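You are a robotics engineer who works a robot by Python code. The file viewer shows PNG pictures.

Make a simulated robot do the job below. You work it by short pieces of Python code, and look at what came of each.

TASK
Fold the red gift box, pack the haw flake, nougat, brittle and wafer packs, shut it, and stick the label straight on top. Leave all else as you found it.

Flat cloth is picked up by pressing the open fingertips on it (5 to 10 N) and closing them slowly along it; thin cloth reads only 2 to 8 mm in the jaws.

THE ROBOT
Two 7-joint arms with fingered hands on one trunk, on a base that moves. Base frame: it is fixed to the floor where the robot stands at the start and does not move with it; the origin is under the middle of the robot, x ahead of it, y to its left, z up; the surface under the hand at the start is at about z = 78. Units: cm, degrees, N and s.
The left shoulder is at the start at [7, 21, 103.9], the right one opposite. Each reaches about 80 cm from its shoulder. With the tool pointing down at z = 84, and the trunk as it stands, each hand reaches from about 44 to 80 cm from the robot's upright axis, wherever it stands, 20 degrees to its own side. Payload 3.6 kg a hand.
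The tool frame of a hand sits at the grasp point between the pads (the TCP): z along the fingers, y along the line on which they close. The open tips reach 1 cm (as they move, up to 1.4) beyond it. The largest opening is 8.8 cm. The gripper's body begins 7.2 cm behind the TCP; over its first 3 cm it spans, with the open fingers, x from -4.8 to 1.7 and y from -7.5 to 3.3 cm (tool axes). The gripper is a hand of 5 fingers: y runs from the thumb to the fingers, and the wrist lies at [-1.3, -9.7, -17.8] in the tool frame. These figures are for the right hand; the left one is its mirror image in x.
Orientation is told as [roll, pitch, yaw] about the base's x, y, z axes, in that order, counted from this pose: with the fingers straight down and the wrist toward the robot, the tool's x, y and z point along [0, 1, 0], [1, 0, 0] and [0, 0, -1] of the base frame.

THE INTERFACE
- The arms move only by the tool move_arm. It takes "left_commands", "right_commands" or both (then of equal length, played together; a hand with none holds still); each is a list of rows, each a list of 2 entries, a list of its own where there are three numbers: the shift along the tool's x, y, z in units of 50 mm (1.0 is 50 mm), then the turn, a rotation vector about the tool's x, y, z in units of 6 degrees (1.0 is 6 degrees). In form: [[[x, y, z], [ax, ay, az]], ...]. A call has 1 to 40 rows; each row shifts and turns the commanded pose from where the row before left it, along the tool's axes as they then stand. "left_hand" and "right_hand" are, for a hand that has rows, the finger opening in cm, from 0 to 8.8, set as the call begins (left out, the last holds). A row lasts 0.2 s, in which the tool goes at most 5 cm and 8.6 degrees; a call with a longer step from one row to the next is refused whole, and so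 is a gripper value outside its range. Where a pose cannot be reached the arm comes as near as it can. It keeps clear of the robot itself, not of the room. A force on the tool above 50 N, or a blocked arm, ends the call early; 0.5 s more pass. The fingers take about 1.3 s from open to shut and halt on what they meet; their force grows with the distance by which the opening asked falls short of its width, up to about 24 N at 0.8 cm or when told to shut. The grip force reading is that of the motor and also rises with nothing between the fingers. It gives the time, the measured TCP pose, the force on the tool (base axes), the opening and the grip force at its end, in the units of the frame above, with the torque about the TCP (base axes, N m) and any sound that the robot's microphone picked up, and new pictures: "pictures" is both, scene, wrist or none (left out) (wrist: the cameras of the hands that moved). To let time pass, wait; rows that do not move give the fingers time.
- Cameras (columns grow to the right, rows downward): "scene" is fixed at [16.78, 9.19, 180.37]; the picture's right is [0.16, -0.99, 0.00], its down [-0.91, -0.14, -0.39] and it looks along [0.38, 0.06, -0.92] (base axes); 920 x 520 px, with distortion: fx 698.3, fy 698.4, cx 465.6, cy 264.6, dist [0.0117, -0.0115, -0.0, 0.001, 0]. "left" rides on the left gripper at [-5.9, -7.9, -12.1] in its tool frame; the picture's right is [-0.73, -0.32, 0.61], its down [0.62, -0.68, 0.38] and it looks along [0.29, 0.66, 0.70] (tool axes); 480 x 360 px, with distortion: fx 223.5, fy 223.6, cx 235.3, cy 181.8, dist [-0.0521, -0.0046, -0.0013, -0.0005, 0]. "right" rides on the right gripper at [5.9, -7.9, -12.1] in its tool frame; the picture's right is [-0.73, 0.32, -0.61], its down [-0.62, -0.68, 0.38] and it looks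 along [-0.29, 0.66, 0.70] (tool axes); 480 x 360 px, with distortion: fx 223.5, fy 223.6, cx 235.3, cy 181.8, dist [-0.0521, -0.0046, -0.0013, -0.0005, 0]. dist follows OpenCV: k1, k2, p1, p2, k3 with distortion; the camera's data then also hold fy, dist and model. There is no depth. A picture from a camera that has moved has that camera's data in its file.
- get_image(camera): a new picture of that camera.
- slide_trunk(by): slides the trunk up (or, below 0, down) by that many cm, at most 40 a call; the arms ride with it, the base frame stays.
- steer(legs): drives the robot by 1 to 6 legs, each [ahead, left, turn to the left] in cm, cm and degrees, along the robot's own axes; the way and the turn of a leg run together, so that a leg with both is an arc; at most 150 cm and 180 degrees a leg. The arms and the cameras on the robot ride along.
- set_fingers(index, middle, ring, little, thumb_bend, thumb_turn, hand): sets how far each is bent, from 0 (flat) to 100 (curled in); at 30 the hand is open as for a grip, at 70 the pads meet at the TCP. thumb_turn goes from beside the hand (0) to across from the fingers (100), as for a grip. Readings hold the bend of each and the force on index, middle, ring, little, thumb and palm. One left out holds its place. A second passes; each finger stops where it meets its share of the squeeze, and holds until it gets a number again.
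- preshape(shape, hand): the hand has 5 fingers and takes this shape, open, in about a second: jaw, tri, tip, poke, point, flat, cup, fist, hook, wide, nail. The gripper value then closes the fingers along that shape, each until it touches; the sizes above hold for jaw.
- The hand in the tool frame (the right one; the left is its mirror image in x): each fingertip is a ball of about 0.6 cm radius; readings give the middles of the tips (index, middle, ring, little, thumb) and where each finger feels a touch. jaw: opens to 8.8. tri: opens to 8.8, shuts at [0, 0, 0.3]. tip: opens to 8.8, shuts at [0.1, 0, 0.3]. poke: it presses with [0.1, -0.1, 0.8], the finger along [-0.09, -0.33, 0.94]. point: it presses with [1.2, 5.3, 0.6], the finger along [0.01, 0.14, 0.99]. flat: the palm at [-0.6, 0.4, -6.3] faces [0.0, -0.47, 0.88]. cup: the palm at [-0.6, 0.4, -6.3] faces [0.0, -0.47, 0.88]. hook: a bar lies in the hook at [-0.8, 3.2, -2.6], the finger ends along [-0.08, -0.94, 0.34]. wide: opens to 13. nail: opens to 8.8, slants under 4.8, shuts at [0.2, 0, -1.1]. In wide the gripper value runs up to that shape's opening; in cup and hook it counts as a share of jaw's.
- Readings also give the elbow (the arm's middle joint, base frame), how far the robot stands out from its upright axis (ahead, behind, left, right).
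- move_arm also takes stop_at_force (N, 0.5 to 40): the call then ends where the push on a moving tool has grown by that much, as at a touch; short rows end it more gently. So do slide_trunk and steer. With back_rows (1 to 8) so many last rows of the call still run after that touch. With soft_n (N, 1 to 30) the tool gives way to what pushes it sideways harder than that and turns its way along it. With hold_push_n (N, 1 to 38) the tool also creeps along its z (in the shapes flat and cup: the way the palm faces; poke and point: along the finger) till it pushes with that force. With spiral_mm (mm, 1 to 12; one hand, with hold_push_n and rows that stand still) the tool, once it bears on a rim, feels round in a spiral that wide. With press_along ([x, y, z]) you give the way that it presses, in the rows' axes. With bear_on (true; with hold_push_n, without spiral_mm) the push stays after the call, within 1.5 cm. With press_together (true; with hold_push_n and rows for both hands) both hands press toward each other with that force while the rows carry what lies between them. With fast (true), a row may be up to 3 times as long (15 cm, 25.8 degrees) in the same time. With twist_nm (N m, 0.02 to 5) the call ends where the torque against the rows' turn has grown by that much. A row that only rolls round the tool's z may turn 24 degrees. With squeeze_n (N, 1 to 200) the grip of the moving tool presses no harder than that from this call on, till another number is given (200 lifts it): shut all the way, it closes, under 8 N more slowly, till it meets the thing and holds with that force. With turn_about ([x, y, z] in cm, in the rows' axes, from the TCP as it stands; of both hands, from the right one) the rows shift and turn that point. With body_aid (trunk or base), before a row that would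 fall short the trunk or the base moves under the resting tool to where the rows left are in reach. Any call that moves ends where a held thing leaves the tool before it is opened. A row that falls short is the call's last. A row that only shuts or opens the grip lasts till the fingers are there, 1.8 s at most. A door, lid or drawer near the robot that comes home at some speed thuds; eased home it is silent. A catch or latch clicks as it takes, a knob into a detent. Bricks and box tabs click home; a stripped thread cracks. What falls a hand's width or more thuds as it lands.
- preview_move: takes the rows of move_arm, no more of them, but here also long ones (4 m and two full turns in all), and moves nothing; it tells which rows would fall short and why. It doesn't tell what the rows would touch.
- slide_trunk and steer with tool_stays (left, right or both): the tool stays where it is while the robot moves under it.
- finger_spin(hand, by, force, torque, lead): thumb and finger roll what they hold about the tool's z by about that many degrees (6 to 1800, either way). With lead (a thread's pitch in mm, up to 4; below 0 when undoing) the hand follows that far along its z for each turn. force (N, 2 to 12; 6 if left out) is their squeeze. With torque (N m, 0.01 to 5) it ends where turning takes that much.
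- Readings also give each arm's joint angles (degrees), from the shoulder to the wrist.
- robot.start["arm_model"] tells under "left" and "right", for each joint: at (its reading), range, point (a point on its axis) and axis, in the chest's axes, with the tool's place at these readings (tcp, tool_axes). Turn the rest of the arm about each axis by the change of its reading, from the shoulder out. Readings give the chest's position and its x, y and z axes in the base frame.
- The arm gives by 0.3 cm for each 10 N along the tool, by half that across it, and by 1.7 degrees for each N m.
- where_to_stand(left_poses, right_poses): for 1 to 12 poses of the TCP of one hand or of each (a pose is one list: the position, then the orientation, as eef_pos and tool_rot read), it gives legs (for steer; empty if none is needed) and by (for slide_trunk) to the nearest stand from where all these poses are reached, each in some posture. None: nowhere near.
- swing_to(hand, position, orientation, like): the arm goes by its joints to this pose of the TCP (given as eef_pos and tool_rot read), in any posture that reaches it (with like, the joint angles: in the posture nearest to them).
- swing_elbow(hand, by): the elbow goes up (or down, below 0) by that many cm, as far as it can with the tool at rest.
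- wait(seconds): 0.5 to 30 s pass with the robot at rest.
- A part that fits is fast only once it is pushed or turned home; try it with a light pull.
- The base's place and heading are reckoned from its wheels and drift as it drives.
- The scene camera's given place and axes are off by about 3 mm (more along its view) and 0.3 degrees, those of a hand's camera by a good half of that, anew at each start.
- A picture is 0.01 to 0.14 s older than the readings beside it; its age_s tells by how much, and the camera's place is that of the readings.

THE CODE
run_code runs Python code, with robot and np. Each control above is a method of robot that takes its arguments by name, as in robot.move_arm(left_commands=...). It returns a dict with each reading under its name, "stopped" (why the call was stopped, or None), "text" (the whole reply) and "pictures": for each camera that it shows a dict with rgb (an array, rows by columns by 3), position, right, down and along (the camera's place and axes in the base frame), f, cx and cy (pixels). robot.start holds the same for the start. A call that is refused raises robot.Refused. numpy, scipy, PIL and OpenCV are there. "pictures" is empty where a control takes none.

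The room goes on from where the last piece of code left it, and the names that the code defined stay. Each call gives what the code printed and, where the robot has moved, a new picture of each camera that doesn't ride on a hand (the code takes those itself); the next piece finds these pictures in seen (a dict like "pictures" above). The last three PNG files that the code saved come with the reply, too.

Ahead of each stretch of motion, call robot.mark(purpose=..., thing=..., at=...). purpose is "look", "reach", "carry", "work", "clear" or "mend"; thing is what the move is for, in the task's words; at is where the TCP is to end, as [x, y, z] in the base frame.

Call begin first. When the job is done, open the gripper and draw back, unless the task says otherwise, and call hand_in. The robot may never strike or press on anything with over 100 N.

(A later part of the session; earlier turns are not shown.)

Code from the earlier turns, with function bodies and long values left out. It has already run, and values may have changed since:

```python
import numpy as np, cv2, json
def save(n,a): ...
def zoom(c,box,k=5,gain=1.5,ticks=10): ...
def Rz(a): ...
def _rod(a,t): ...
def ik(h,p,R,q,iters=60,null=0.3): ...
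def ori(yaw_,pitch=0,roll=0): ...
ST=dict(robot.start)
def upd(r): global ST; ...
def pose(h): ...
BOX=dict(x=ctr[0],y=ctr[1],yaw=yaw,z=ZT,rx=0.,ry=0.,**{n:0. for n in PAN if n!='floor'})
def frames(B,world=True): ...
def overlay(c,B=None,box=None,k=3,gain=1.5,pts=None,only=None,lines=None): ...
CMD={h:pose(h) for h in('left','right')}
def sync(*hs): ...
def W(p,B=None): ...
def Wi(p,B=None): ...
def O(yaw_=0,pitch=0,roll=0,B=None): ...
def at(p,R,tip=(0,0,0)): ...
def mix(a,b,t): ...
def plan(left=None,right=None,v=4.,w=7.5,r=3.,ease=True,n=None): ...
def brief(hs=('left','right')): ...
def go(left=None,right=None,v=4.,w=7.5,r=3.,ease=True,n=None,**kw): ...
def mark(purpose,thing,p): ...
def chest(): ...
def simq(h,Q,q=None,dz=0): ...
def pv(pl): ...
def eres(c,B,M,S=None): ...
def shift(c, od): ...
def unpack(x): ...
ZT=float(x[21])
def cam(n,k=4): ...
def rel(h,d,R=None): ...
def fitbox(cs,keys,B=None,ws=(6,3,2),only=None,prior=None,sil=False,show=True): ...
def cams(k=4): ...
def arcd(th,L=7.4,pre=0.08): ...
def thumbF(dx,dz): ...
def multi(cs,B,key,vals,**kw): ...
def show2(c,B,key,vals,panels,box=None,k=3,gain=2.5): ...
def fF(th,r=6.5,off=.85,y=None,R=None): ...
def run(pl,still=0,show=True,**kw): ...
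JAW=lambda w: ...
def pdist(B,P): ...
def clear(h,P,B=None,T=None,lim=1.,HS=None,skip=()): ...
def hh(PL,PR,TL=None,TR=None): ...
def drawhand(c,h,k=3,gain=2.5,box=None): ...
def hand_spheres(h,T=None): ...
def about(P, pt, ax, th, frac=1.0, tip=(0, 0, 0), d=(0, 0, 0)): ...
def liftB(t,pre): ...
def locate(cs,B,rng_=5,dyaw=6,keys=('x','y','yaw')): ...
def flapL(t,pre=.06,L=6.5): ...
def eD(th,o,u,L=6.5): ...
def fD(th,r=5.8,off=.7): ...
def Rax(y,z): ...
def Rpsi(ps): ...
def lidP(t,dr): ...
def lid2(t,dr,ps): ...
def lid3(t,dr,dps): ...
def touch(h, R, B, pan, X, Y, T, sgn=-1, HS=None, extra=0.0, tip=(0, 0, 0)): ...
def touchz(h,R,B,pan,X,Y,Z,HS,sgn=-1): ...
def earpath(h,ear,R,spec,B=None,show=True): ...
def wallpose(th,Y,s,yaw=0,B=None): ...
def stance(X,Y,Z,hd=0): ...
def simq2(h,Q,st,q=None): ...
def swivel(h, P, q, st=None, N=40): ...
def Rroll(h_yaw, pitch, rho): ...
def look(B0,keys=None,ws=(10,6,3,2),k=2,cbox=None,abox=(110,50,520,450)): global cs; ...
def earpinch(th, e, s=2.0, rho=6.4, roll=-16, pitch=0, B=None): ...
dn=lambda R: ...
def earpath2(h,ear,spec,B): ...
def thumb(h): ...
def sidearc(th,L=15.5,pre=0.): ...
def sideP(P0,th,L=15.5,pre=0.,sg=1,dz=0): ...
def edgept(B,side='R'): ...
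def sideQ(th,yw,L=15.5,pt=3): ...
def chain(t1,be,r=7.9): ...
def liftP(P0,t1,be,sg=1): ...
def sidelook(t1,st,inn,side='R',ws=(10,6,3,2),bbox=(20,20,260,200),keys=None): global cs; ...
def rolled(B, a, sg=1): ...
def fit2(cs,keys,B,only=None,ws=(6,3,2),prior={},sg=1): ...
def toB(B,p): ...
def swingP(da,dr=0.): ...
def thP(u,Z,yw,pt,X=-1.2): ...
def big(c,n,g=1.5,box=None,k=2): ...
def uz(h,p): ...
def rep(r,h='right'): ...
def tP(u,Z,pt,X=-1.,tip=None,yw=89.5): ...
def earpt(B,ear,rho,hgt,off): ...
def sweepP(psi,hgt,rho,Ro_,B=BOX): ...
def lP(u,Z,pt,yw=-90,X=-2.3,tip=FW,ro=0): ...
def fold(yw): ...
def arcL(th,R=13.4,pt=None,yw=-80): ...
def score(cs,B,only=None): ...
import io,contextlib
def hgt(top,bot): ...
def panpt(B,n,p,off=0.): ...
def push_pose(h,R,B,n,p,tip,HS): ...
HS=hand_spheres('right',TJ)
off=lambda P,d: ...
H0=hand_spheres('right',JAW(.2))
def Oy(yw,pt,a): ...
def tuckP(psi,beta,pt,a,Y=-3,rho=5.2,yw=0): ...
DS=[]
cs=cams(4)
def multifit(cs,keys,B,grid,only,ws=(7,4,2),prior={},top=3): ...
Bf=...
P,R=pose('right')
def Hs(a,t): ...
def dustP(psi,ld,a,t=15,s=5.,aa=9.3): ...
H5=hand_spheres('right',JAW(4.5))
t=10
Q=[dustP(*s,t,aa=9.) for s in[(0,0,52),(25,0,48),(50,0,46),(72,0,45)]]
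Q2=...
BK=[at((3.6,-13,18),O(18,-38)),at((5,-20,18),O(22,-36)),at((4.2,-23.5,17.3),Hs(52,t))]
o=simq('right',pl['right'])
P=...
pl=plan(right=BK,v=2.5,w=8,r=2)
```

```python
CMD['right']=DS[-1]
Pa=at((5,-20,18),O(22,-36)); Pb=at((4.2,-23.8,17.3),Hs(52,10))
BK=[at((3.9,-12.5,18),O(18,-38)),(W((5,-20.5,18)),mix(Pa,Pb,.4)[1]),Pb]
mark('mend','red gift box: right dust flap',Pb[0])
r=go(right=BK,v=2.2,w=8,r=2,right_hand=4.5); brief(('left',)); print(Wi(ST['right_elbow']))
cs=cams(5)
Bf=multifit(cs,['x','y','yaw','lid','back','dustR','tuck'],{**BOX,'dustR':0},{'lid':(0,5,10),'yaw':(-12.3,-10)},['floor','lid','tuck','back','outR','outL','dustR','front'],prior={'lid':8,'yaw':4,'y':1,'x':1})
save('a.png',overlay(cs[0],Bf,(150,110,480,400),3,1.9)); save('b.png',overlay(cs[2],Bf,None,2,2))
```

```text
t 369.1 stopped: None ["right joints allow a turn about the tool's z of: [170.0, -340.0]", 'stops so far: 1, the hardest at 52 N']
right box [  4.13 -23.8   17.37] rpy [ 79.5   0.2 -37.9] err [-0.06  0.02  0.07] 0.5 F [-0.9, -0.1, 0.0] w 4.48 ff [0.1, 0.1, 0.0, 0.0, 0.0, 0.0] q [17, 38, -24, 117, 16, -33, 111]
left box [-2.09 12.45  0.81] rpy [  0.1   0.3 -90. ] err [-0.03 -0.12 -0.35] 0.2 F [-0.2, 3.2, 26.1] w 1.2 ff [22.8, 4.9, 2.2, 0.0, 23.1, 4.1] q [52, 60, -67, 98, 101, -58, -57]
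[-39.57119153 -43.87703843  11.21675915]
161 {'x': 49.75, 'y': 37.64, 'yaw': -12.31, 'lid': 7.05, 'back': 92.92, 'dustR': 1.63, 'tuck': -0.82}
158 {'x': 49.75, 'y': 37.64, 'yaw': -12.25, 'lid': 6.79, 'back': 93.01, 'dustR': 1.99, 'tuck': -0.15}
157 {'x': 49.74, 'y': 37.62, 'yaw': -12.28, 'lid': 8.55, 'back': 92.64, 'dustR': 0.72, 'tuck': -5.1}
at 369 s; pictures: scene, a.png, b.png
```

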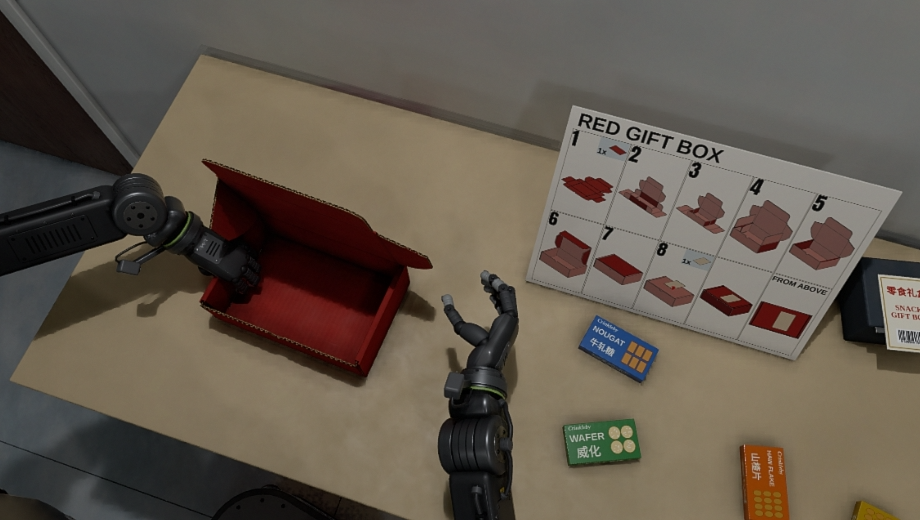

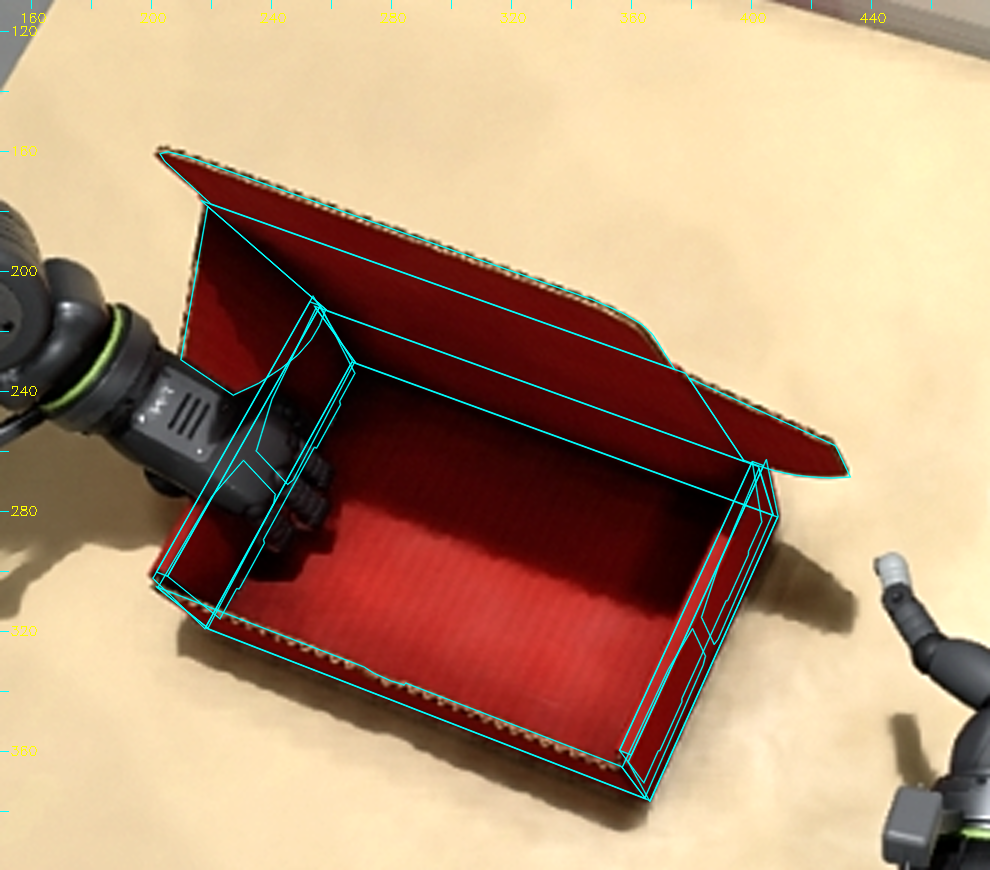

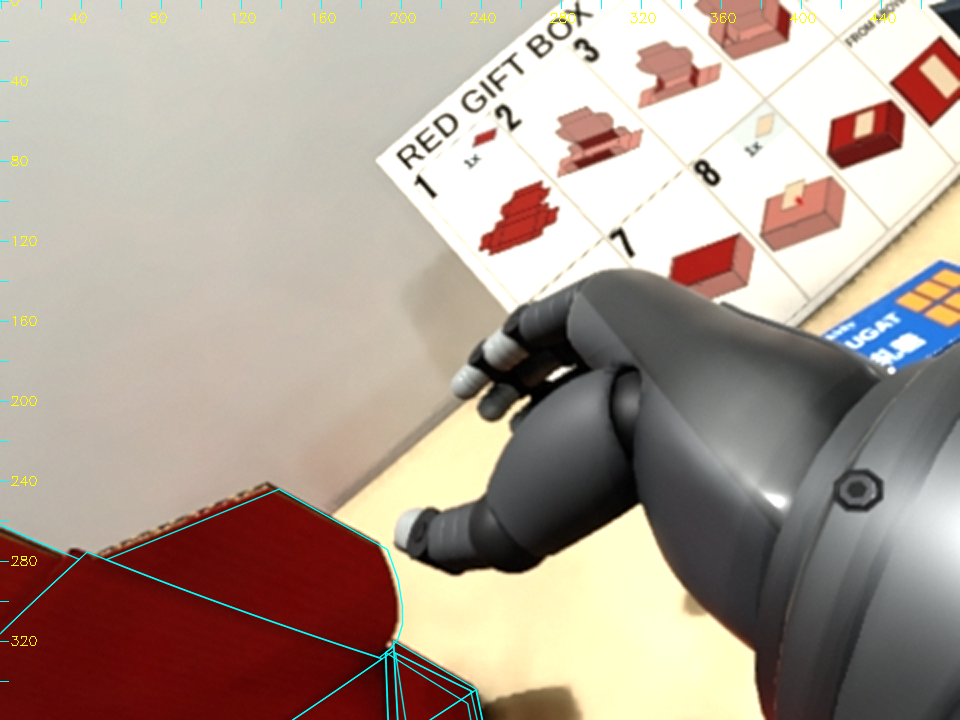

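```python
BOX.update(x=49.75,y=37.64,yaw=-12.3,back=92.9,lid=7.,dustR=1.5)
Q=[dustP(*s,10,aa=9.,s=4.9) for s in[(1.5,7,52),(25,6,48),(50,4,46),(72,2,45)]]
Pg=Q[0][0]
pl=plan(right=[off(Pg,(-.6,-3,0)),Pg],v=2.5,r=1.5)
print([clear('right',P,BOX,HS=H5,lim=.6) for P in pl['right']])
mark('reach','red gift box: right dust flap',Pg[0])
r=run(pl)
mark('work','red gift box: right dust flap',Q[-1][0][0])
pl=plan(right=[P for P,b in Q[1:]],v=1.1,r=1.); pl['right']=[Pg]*4+pl['right']
try: r=run(pl,still=1,right_hand=0,squeeze_n=12)
except RuntimeError as e: print(e)
rep({'text':ST['text']}); brief(('left',))
cs=cams(4)
Bf=multifit(cs,['x','y','yaw','lid','dustR'],{**BOX},{'lid':(0,5),'dustR':(55,70)},['floor','lid','tuck','back','outR','outL','dustR','front'],prior={'lid':8,'dustR':20})
save('a.png',overlay(cs[0],Bf,(150,110,480,400),3,1.9)); save('b.png',overlay(cs[2],Bf,None,2,2))
```

```text
[[], [], [], [], [], []]
t 370.7 stopped: None ["right joints allow a turn about the tool's z of: [110.0, -330.0]", 'stops so far: 1, the hardest at 52 N']
right box [  5.95 -16.41  16.42] rpy [ 79.5   0.2 -37.9] err [-0.1   0.01  0.05] 0.5 F [0.3, 0.3, -0.4] w 4.48 ff [0.0, 0.1, 0.0, 0.0, 0.0, 0.1] q [19, 24, -29, 114, 6, -38, 108]
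t 375.2 stopped: None ["right joints allow a turn about the tool's z of: [40.0, -320.0]", 'stops so far: 1, the hardest at 52 N']
right box [  2.09 -13.11  16.31] rpy [ 79.8  -0.5 -45.3] err [-0.24 -0.04  0.21] 0.6 F [-1.5, -6.6, 2.5] w 0.0 ff [12.4, 6.6, 0.1, 0.1, 12.6, 0.0] q [10, 13, -29, 122, -14, -46, 111]
right_contact_force: [-1.5, -6.6, 2.5]
right_grip_width: 0.0
right_gripper_force: 12.2
right_shape: jaw
right_bend: [70.0, 71.0, 70.0, 72.0, 67.0, 100.0]
right_finger forces: [12.4, 6.6, 0.1, 0.1, 12.6, 0.0]
right_fingertips: [[0.63, 0.15, 0.38], [-0.83, 0.36, 0.16], [-2.37, 0.75, -0.04], [-3.48, 0.06, -0.97], [0.15, -0.88, 0.05]]
right_touch: [[0.5, -0.24, 0.36], [-1.17, 0.16, 0.7], -, -, [0.14, -0.54, 0.01]]
tips(X,u,Z) [[2.54, -0.37, 16.86], [2.36, -0.86, 15.46], [2.31, -1.48, 13.99], [1.04, -1.77, 13.05], [1.52, 0.07, 16.44]]
right box [  2.09 -13.11  16.31] rpy [ 79.8  -0.5 -45.3] err [-0.24 -0.04  0.21] 0.6 F [-1.5, -6.6, 2.5] w 0.0 ff [12.4, 6.6, 0.1, 0.1, 12.6, 0.0] q [10, 13, -29, 122, -14, -46, 111]
left box [-2.08 12.54  0.83] rpy [  0.1  -0.1 -89.8] err [-0.02 -0.08 -0.33] 0.2 F [2.3, 5.7, 25.9] w 1.2 ff [24.9, 4.9, 1.9, 0.0, 23.4, 1.5] q [51, 60, -67, 98, 101, -58, -58]
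95 {'x': 49.79, 'y': 37.63, 'yaw': -12.13, 'lid': 9.3, 'dustR': 41.1}
94 {'x': 49.79, 'y': 37.64, 'yaw': -12.11, 'lid': 9.25, 'dustR': 68.69}
94 {'x': 49.8, 'y': 37.62, 'yaw': -12.08, 'lid': 9.41, 'dustR': 69.96}
at 375 s; pictures: scene, a.png, b.png
```

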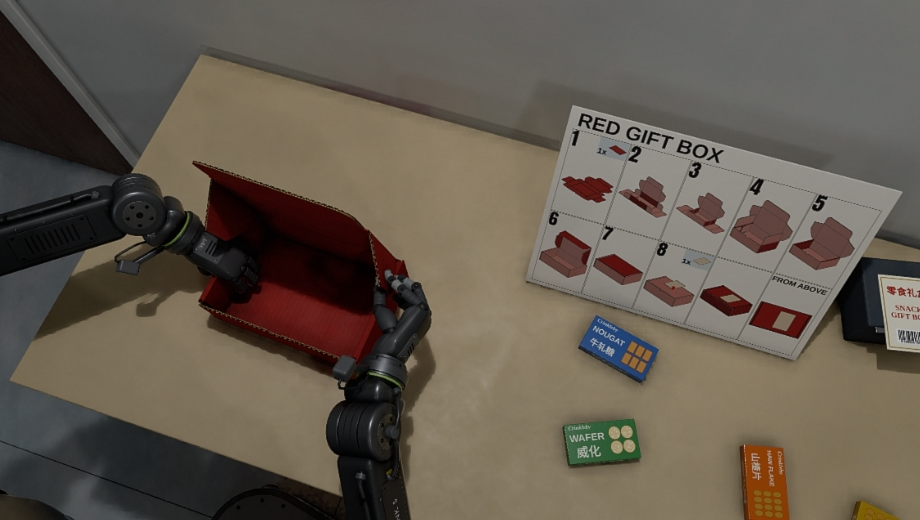

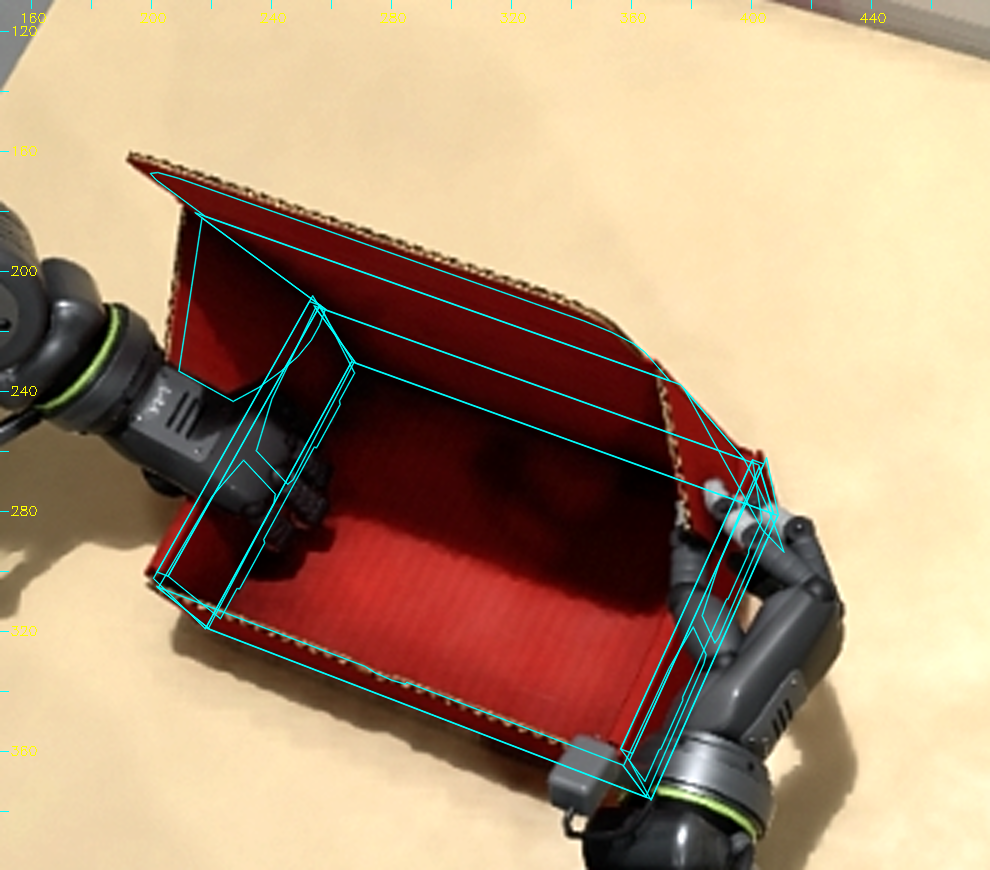

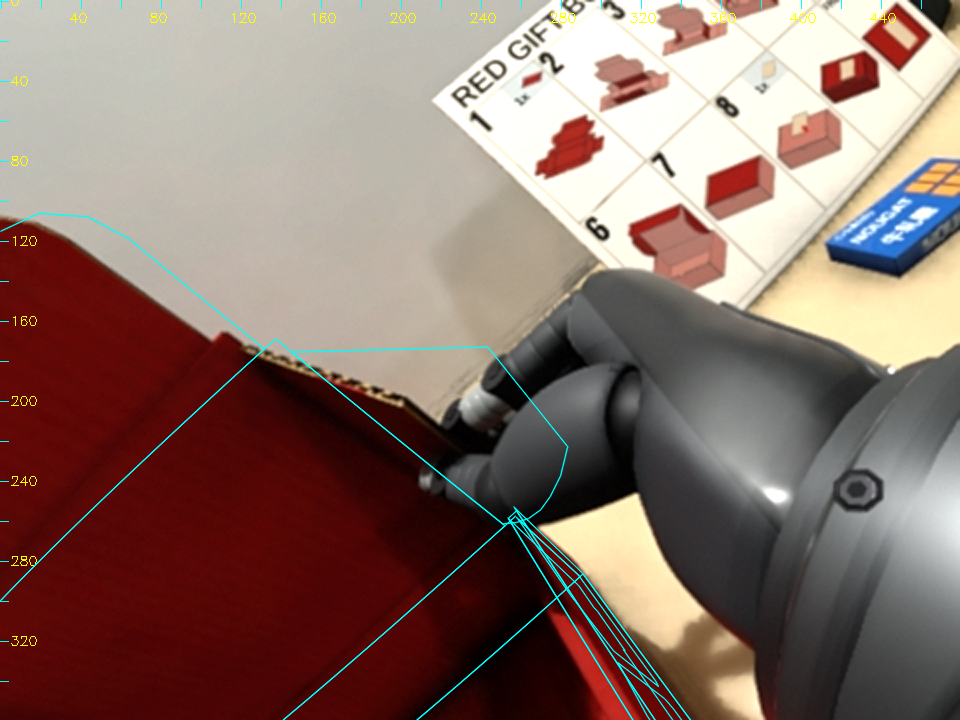

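```python
Q2=[(push_pose('right',Hs(a,10),{**BOX,'dustR':psi,'lid':ld,'back':bk},'dustR',(15.55+8.8,-11.5-s),JAW(4.5)[0],H5),{**BOX,'dustR':psi,'lid':ld,'back':bk}) for psi,ld,bk,a,s in[(72,8,92.9,45,4.6),(90,7,92.9,45,4.8),(110,4,92.5,45,5.),(131,0,92,45,5.1),(152,-3,91,45,5.1)]]
for (P,info),b in Q2: print('  ',Wi(P[0]).round(1),info,clear('right',P,b,HS=H5,lim=1.))
WD=[P[0] for P,b in Q2]
mark('work','red gift box: right dust flap',WD[-1][0])
try: r=go(right=WD,v=1.1,r=1.,right_hand=4.5,still=1,stop_at_force=12)
except RuntimeError as e: print(e)
rep({'text':ST['text']}); brief(('left',)); print(Wi(ST['right_elbow']))
cs=cams(4)
Bf=multifit(cs,['x','y','yaw','lid','roll'],{**BOX,'dustR':150,'back':91},{'lid':(-8,-3,2,7)},['floor','lid','tuck','back','outR','outL','front'],prior={'lid':8,'dustR':20})
Bf=multifit(cs,['dustR'],Bf,{'dustR':(125,135,145,155)},['dustR'])
save('a.png',overlay(cs[0],Bf,(150,90,480,400),3,1.9)); save('b.png',overlay(cs[2],Bf,None,2,2.5))
```

```text
[ -0.3 -11.8  14.9] ('index', [24.4, -16.1]) [(0.0, 'index', 'dustR'), (0.03, 'middle', 'dustR'), (0.2, 'ring', 'dustR')]
   [ -0.8 -10.4  14.9] ('index', [24.3, -16.3]) [(0.0, 'index', 'dustR'), (0.17, 'middle', 'dustR'), (0.55, 'ring', 'dustR')]
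   [-0.4 -8.7 15.3] ('index', [24.3, -16.5]) [(0.0, 'index', 'dustR'), (0.27, 'middle', 'dustR'), (0.81, 'ring', 'dustR')]
   [ 1.  -6.9 15.7] ('index', [24.3, -16.6]) [(0.0, 'index', 'dustR'), (0.27, 'middle', 'dustR'), (0.84, 'ring', 'dustR')]
   [ 3.  -5.6 16. ] ('index', [24.3, -16.6]) [(0.0, 'index', 'dustR'), (0.19, 'middle', 'dustR'), (0.66, 'ring', 'dustR')]
t 380.1 stopped: None ["right joints allow a turn about the tool's z of: [40.0, -330.0]", 'stops so far: 1, the hardest at 52 N']
right box [ 2.82 -5.63 16.11] rpy [ 79.7  -0.1 -44.9] err [-0.18 -0.02  0.11] 0.3 F [-1.3, -0.9, -0.5] w 4.46 ff [1.7, 0.0, 0.1, 0.0, 0.0, 0.0] q [20, 11, -46, 115, -27, -54, 128]
right_contact_force: [-1.3, -0.9, -0.5]
right_grip_width: 4.46
right_gripper_force: 0.1
right_shape: jaw
right_bend: [51.0, 50.0, 50.0, 50.0, 50.0, 100.0]
right_finger forces: [1.7, 0.0, 0.1, 0.0, 0.0, 0.0]
right_fingertips: [[0.46, 2.73, 0.32], [-0.99, 2.79, 0.3], [-2.34, 2.74, -0.06], [-3.61, 3.02, -0.93], [0.0, -2.96, 0.15]]
right_touch: [[0.81, 2.87, 1.03], -, -, -, -]
tips(X,u,Z) [[5.04, 5.23, 16.51], [4.88, 4.99, 15.08], [4.43, 4.6, 13.82], [3.87, 3.63, 12.73], [0.83, 9.07, 16.07]]
right box [ 2.82 -5.63 16.11] rpy [ 79.7  -0.1 -44.9] err [-0.18 -0.02  0.11] 0.3 F [-1.3, -0.9, -0.5] w 4.46 ff [1.7, 0.0, 0.1, 0.0, 0.0, 0.0] q [20, 11, -46, 115, -27, -54, 128]
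left box [-2.07 12.53  0.82] rpy [  0.1  -0.1 -89.8] err [-0.01 -0.09 -0.34] 0.2 F [0.3, 1.9, 26.4] w 1.2 ff [25.8, 5.3, 2.2, 0.0, 22.4, 2.2] q [52, 60, -67, 98, 101, -58, -58]
[-34.99041593 -29.96177721   6.06675915]
144 {'x': 49.75, 'y': 37.55, 'yaw': -12.36, 'lid': -0.84, 'roll': 2.01}
139 {'x': 49.8, 'y': 37.58, 'yaw': -12.17, 'lid': -0.15, 'roll': 1.75}
134 {'x': 49.81, 'y': 37.59, 'yaw': -12.11, 'lid': 0.05, 'roll': 1.63}
27 {'dustR': 156.58}
26 {'dustR': 137.39}
26 {'dustR': 147.02}
at 380 s; pictures: scene, a.png, b.png
```

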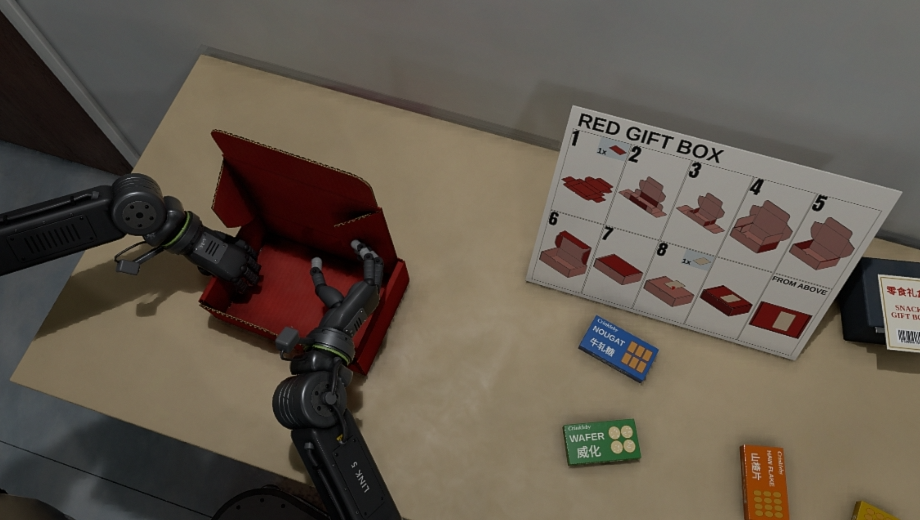

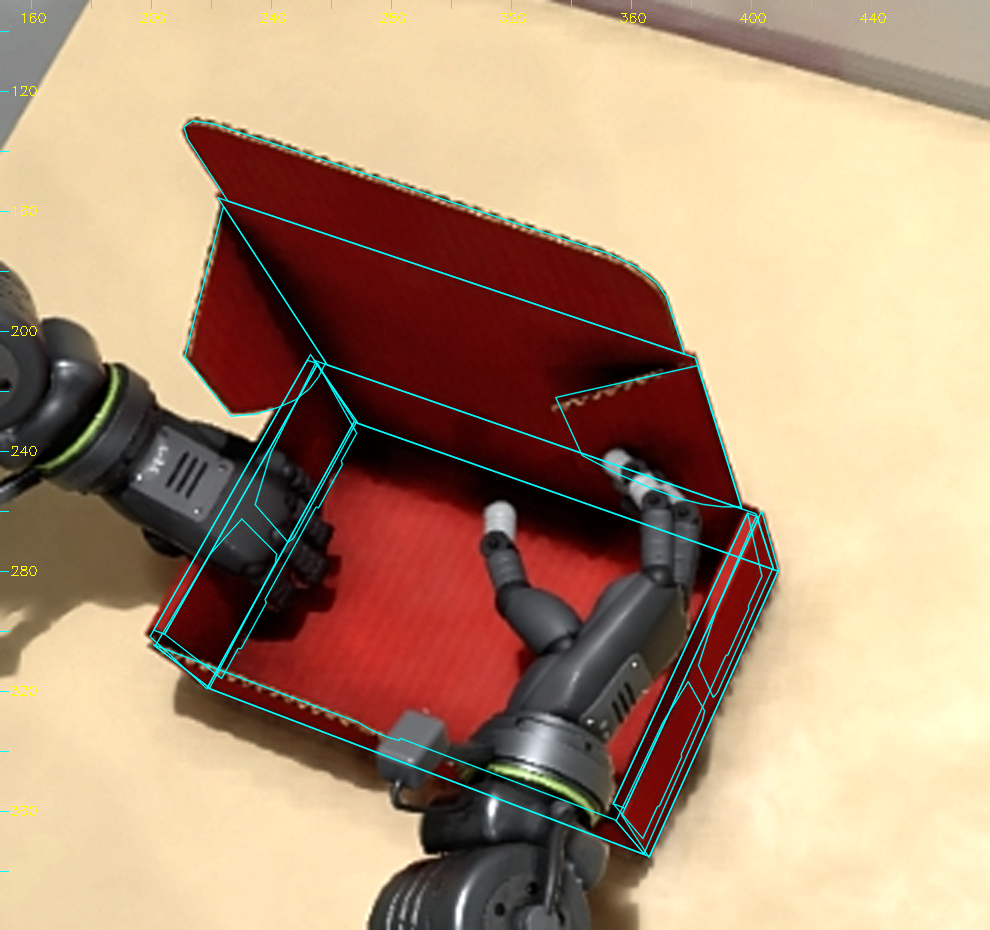

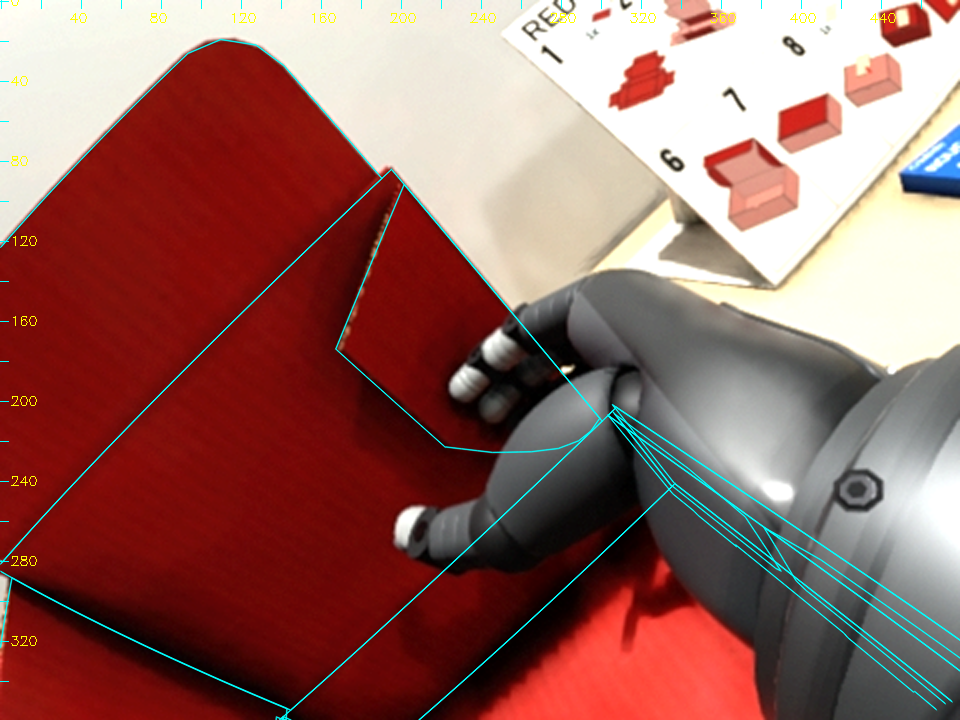

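```python
PK={'haw flake':dict(c=(32.5,-30.7),ya=93.9,h=2.0,L=10.3,W=5.4),'nougat':dict(c=(49.0,-9.35),ya=-21.8,h=1.6,L=10.4,W=5.45),'brittle':dict(c=(26.6,-44.1),ya=68.5,h=1.6,L=10.3,W=5.4),'wafer':dict(c=(34.84,-7.82),ya=13.8,h=2.,L=10.05,W=5.45)}
def Ow(yw,pt=0,ro=0): return ori(yw,pt,ro)
c_,Rc_=chest(); print(c_,ST['robot x, y, heading'])
seeds=[np.array(s,float) for s in[[70,30,-80,85,100,-60,-50],[60,45,-65,110,30,-47,45],[110,20,-110,100,30,-65,100]]]
def best(h,P,st,sd=seeds):
    c,Rc=st; o=[]
    for q in sd:
        q,e,m,J=ik(h,Rc.T@(P[0]-c),Rc.T@P[1],q,iters=45,null=.25); o.append((m if e<.2 else -e,q,J@Rc.T+c))
    return max(o,key=lambda a:a[0])
def stw(x,y,hd,z=112.): return np.array([x,y,z]),Rz(hd)
for st in[(-4,0,0,112),(-8,0,0,112),(-8,-4,0,112),(-8,2,-8,112),(-8,0,0,120),(-8,0,0,106)]:
    S=stw(*st); row={}
    for n,k in PK.items():
        row[n]=[int(best('right',(np.array([*k['c'],ZT+1.2]),Ow(k['ya']+d)),S)[0]) for d in((0,-180) if k['ya']>50 else (0,))]
    for bx in[(43,20)]:
        for yw in(-9,81):
            row[f'box{yw}']=[int(best('right',(np.array([bx[0],bx[1]+d,ZT+1.5]),Ow(yw)),S)[0]) for d in(-5,5)]
    print(st,row)
```

```text
[ -0.78  45.56 112.14] [-1.11, 45.49, -19.9]
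(-4, 0, 0, 112) {'haw flake': [23, -3], 'nougat': [10], 'brittle': [28, -12], 'wafer': [9], 'box-9': [6, -9], 'box81': [29, 8]}
(-8, 0, 0, 112) {'haw flake': [19, 0], 'nougat': [12], 'brittle': [28, -8], 'wafer': [13], 'box-9': [8, -13], 'box81': [25, 1]}
(-8, -4, 0, 112) {'haw flake': [22, 0], 'nougat': [12], 'brittle': [34, -7], 'wafer': [12], 'box-9': [1, -21], 'box81': [17, -8]}
(-8, 2, -8, 112) {'haw flake': [16, 2], 'nougat': [14], 'brittle': [21, -2], 'wafer': [16], 'box-9': [3, -19], 'box81': [16, -9]}
(-8, 0, 0, 120) {'haw flake': [23, 0], 'nougat': [14], 'brittle': [30, 0], 'wafer': [15], 'box-9': [7, -12], 'box81': [20, -6]}
(-8, 0, 0, 106) {'haw flake': [15, -2], 'nougat': [12], 'brittle': [20, -19], 'wafer': [12], 'box-9': [8, -10], 'box81': [27, 5]}
at 380 s; pictures: none, as the robot has not moved
```

```python
def Og(yw,a,pt=-2): return ori(yw,pt,0)@_rod(np.array([0,1.,0]),np.radians(a))
AL={'haw flake':-16,'brittle':-16,'nougat':16,'wafer':16}
for st,bx in[((-6,3,0,112),(43,18,-9)),((-6,3,0,118),(43,18,-9)),((-6,6,0,118),(43,18,-9)),((-6,6,-8,118),(43,18,-9)),((-8,4,0,118),(43,18,-9)),((-6,6,0,118),(44,21,-9)),((-6,6,0,124),(43,18,-9))]:
    S=stw(*st); row={}
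    for n,k in PK.items(): row[n[:3]]=[int(best('right',(np.array([*k['c'],ZT+z]),Og(k['ya'],AL[n])),S)[0]) for z in(1.2,12)]
    Bx=dict(BOX,x=bx[0],y=bx[1],yaw=bx[2])
    row['L']=[int(best('right',(W((-1.5,4.5,z),Bx),Og(bx[2]+90,-16)),S)[0]) for z in(1.5,13)]
    row['R']=[int(best('right',(W((-1.5,-4.7,z),Bx),Og(bx[2],16)),S)[0]) for z in(1.5,13)]
    row['hold']=int(best('left',(W((-2,12.5,1),Bx),Rz(bx[2])@ori(-90,0,0)),S,[np.array(ST['left_joint angles'],float)])[0])
    print(st,bx,row)
```

```text
(-6, 3, 0, 112) (43, 18, -9) {'haw': [35, 22], 'nou': [16, 14], 'bri': [30, 20], 'waf': [13, 4], 'L': [22, 23], 'R': [11, 14], 'hold': 14}
(-6, 3, 0, 118) (43, 18, -9) {'haw': [41, 30], 'nou': [18, 15], 'bri': [15, 29], 'waf': [21, 8], 'L': [20, 23], 'R': [11, 12], 'hold': 16}
(-6, 6, 0, 118) (43, 18, -9) {'haw': [34, 26], 'nou': [20, 16], 'bri': [12, 24], 'waf': [21, 8], 'L': [26, 28], 'R': [11, 12], 'hold': 18}
(-6, 6, -8, 118) (43, 18, -9) {'haw': [32, 21], 'nou': [21, 18], 'bri': [29, 28], 'waf': [26, 14], 'L': [15, 18], 'R': [13, 14], 'hold': 19}
(-8, 4, 0, 118) (43, 18, -9) {'haw': [37, 27], 'nou': [20, 17], 'bri': [11, 28], 'waf': [24, 12], 'L': [20, 24], 'R': [12, 13], 'hold': 15}
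(-6, 6, 0, 118) (44, 21, -9) {'haw': [34, 26], 'nou': [20, 16], 'bri': [12, 24], 'waf': [21, 8], 'L': [19, 22], 'R': [12, 13], 'hold': 15}
(-6, 6, 0, 124) (43, 18, -9) {'haw': [39, 32], 'nou': [25, 18], 'bri': [43, 25], 'waf': [31, 14], 'L': [22, 27], 'R': [15, 11], 'hold': 18}
at 380 s; pictures: none, as the robot has not moved
```

```python
def T2(x,y,h): M=np.eye(3); M[:2,:2]=Rz(h)[:2,:2]; M[:2,2]=x,y; return M
def app(M,P): R=np.eye(3); R[:2,:2]=M[:2,:2]; return (R@P[0]+[M[0,2],M[1,2],0],R@P[1])
base0=T2(*ST['robot x, y, heading']); base1=T2(-6,6,-3); D=base0@np.linalg.inv(base1)
Bnow=T2(BOX['x'],BOX['y'],BOX['yaw']); Bmid=D@T2(43,18,-9); print(Bmid[:2,2],np.degrees(np.arctan2(Bmid[1,0],Bmid[0,0])))
sync('right','left'); Lm=CMD['left']; CMD['left']=(Lm[0]-[0,0,.78],Lm[1])
Lup=(Lm[0]+[0,0,.25],Lm[1]); Lend=app(Bmid@np.linalg.inv(Bnow),Lup)
k=PK['haw flake']; Rpre=app(D,(np.array([30,-30,ZT+9.]),Og(k['ya']-6,-16)))
print(Wi(Rpre[0]))
Pa=off(CMD['right'],(-8,-3,1.5)); 
RW=[Pa,(W((-14,-20,18)),mix(Pa,Rpre,.45)[1]),Rpre]
plr=plan(right=RW,v=4,w=8.4,r=3); n=len(plr['right'])
pll=plan(left=[Lend],n=n-6); pl={'right':plr['right'],'left':[mix(CMD['left'],Lup,f) for f in(0,0,0,.4,.8,1)]+[(P[0]*[1,1,0]+[0,0,Lup[0][2]],P[1]) for P in pll['left']]}
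for h in pl: o=simq(h,pl[h]); print(h,[int(m) for q,e,m,J in o],np.round(o[-1][0]).astype(int).tolist(),[Wi(J[3]).round().tolist() for q,e,m,J in o[::5]])
print([(i,clear('right',P,{**BOX,'dustR':88},HS=H5,lim=1)) for i,P in enumerate(pl['right']) if i>2 and clear('right',P,{**BOX,'dustR':88},HS=H5,lim=1)])
print('min height',min(((H5[1]@P[1].T+P[0])[:,2]-H5[2]).min()-ZT for P in pl['right']))
pv(pl)
```

```text
[49.26229194 42.72735552] -25.900000000000006
[-18.3679481  -41.93611859   9.        ]
right [24, 15, 8, 5, 3, 1, 1, 0, 1, 2, 4, 7, 10, 14, 17, 20, 22, 24, 26, 27, 28] [73, 96, -89, 116, 124, -53, -93] [[-39.0, -27.0, 4.0], [-47.0, -42.0, 8.0], [-48.0, -56.0, 30.0], [-50.0, -56.0, 33.0], [-51.0, -55.0, 34.0]]
left [25, 25, 26, 25, 25, 25, 25, 24, 24, 23, 22, 22, 21, 21, 20, 19, 19, 18, 18, 17, 17] [71, 61, -90, 85, 121, -64, -85] [[-23.0, 40.0, 24.0], [-23.0, 40.0, 25.0], [-23.0, 40.0, 26.0], [-22.0, 40.0, 27.0], [-22.0, 40.0, 28.0]]
[]
min height 8.046656235305633
21 rows; ['every row is in reach']
at 380 s; pictures: scene
```

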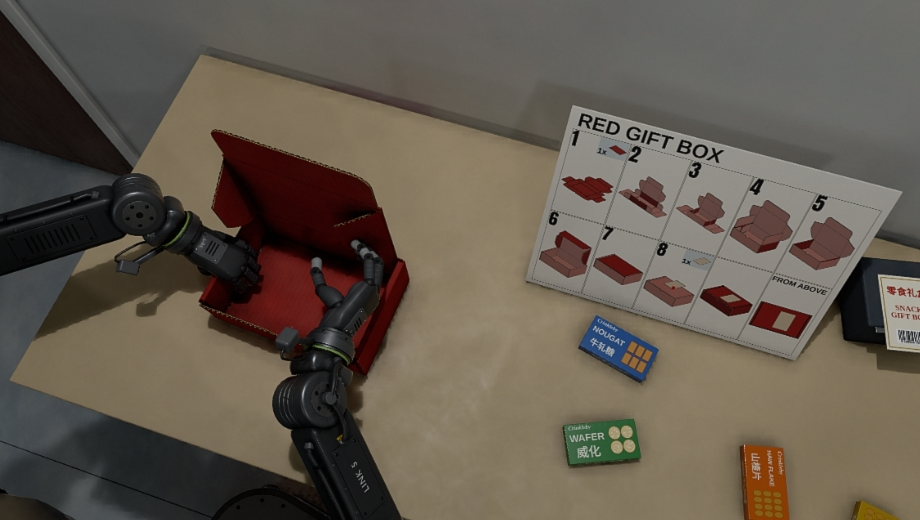

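```python
import inspect
print(BOX)
for h in ('left','right'):
    print(h, pose(h)[0], CMD[h][0])
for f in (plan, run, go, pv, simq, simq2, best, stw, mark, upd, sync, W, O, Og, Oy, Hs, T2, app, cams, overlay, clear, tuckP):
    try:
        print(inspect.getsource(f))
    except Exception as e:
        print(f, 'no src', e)
print(RW)
print(Rpre, Lend, base1, D)
cs=cams(1)
save('a', cs[0]['rgb'])
```

```text
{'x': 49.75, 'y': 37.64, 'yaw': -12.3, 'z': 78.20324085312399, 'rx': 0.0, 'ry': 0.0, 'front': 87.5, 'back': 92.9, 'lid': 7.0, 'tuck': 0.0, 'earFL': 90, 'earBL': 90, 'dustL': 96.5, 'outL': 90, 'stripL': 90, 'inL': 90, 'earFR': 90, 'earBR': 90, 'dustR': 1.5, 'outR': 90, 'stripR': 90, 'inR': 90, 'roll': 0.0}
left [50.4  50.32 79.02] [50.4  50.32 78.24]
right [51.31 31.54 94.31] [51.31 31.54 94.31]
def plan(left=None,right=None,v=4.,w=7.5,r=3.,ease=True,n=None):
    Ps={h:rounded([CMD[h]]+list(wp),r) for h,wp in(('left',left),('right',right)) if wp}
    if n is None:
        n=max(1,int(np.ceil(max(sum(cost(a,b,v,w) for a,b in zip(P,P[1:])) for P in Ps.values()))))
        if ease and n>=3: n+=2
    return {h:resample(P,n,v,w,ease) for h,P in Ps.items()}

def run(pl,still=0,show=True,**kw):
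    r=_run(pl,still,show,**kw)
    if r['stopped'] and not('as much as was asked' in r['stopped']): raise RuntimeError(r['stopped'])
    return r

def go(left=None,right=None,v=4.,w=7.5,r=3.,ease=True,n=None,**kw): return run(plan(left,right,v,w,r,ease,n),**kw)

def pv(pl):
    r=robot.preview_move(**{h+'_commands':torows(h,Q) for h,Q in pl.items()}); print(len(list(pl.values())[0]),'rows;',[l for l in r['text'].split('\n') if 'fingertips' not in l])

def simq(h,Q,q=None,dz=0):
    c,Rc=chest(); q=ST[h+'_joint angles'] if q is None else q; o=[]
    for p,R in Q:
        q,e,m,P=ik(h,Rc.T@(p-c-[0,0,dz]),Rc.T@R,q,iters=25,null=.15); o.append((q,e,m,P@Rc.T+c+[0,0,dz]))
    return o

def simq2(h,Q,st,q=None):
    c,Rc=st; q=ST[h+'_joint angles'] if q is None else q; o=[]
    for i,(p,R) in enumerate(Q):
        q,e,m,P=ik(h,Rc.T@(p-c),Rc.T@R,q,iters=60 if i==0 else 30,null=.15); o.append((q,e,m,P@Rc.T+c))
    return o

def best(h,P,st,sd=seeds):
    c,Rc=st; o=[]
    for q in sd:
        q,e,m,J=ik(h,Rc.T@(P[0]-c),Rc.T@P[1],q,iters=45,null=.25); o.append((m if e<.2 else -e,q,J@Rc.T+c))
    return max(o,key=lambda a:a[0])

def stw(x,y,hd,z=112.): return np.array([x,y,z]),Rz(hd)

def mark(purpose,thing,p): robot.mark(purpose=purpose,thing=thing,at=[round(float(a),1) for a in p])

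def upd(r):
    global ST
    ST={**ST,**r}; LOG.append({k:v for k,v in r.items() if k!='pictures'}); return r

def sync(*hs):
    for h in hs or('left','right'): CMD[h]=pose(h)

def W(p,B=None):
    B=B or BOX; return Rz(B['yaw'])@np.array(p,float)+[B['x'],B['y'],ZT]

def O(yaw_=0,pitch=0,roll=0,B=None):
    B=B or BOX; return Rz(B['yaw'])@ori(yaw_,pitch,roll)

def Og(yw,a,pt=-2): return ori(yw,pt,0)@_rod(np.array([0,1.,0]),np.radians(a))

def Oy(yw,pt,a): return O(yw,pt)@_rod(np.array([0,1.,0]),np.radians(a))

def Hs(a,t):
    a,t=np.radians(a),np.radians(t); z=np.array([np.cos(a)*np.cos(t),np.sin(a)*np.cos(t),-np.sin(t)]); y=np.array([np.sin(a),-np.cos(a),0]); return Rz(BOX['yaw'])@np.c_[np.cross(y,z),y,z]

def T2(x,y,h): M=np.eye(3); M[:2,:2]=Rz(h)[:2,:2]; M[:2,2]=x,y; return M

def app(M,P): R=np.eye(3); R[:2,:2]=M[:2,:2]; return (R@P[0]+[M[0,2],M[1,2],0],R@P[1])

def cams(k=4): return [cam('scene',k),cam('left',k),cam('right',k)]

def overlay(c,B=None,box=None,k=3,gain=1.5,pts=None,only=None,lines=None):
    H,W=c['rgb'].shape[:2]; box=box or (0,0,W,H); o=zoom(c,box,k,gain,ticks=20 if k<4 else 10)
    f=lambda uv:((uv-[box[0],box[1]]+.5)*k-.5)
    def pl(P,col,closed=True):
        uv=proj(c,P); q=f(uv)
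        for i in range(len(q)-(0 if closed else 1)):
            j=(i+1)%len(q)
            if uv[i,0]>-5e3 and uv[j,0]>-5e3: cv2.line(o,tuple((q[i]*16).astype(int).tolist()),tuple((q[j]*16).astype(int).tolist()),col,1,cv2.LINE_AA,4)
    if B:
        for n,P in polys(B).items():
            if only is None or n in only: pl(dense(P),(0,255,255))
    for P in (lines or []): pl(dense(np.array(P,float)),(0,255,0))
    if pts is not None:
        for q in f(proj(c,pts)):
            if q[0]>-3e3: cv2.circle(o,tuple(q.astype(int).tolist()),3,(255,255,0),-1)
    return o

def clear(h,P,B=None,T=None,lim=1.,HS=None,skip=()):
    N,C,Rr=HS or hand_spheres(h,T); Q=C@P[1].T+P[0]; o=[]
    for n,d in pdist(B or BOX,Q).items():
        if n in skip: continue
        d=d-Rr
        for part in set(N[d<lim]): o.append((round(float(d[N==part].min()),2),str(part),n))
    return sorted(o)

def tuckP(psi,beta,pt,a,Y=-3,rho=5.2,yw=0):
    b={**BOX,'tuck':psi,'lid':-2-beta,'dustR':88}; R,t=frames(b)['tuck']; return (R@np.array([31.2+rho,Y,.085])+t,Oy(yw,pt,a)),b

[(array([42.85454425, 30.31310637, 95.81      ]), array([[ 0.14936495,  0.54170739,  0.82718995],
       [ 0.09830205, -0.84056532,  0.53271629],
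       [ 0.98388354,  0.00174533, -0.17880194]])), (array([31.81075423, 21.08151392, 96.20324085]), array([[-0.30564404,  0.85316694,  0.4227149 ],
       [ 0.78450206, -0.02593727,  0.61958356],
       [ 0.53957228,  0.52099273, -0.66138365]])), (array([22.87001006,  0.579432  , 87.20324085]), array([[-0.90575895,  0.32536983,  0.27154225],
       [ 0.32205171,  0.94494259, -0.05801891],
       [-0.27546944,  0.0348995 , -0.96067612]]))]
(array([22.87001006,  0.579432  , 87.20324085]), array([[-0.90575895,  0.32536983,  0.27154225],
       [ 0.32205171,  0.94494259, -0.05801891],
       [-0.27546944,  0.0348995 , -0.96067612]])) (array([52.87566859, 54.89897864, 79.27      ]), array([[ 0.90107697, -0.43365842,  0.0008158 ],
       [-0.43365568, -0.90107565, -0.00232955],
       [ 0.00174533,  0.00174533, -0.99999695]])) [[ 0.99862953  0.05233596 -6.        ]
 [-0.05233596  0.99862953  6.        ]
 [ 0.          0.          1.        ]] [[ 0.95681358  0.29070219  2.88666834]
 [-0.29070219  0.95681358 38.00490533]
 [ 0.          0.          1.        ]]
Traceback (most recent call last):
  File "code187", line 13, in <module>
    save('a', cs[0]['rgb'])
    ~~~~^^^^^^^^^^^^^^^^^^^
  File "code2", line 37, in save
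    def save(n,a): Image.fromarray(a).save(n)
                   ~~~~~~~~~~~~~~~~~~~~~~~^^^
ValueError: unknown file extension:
at 380 s; pictures: none, as the robot has not moved
```

```python
big(cs[0],'a.png',1.3,None,2) if False else None
save('a.png', zoom(cs[0],(0,0,920,520),2,1.3))
save('b.png', np.hstack([zoom(cs[1],(0,0,480,360),2,1.5),zoom(cs[2],(0,0,480,360),2,1.5)]))
```

```text
at 380 s; pictures: a.png, b.png
```

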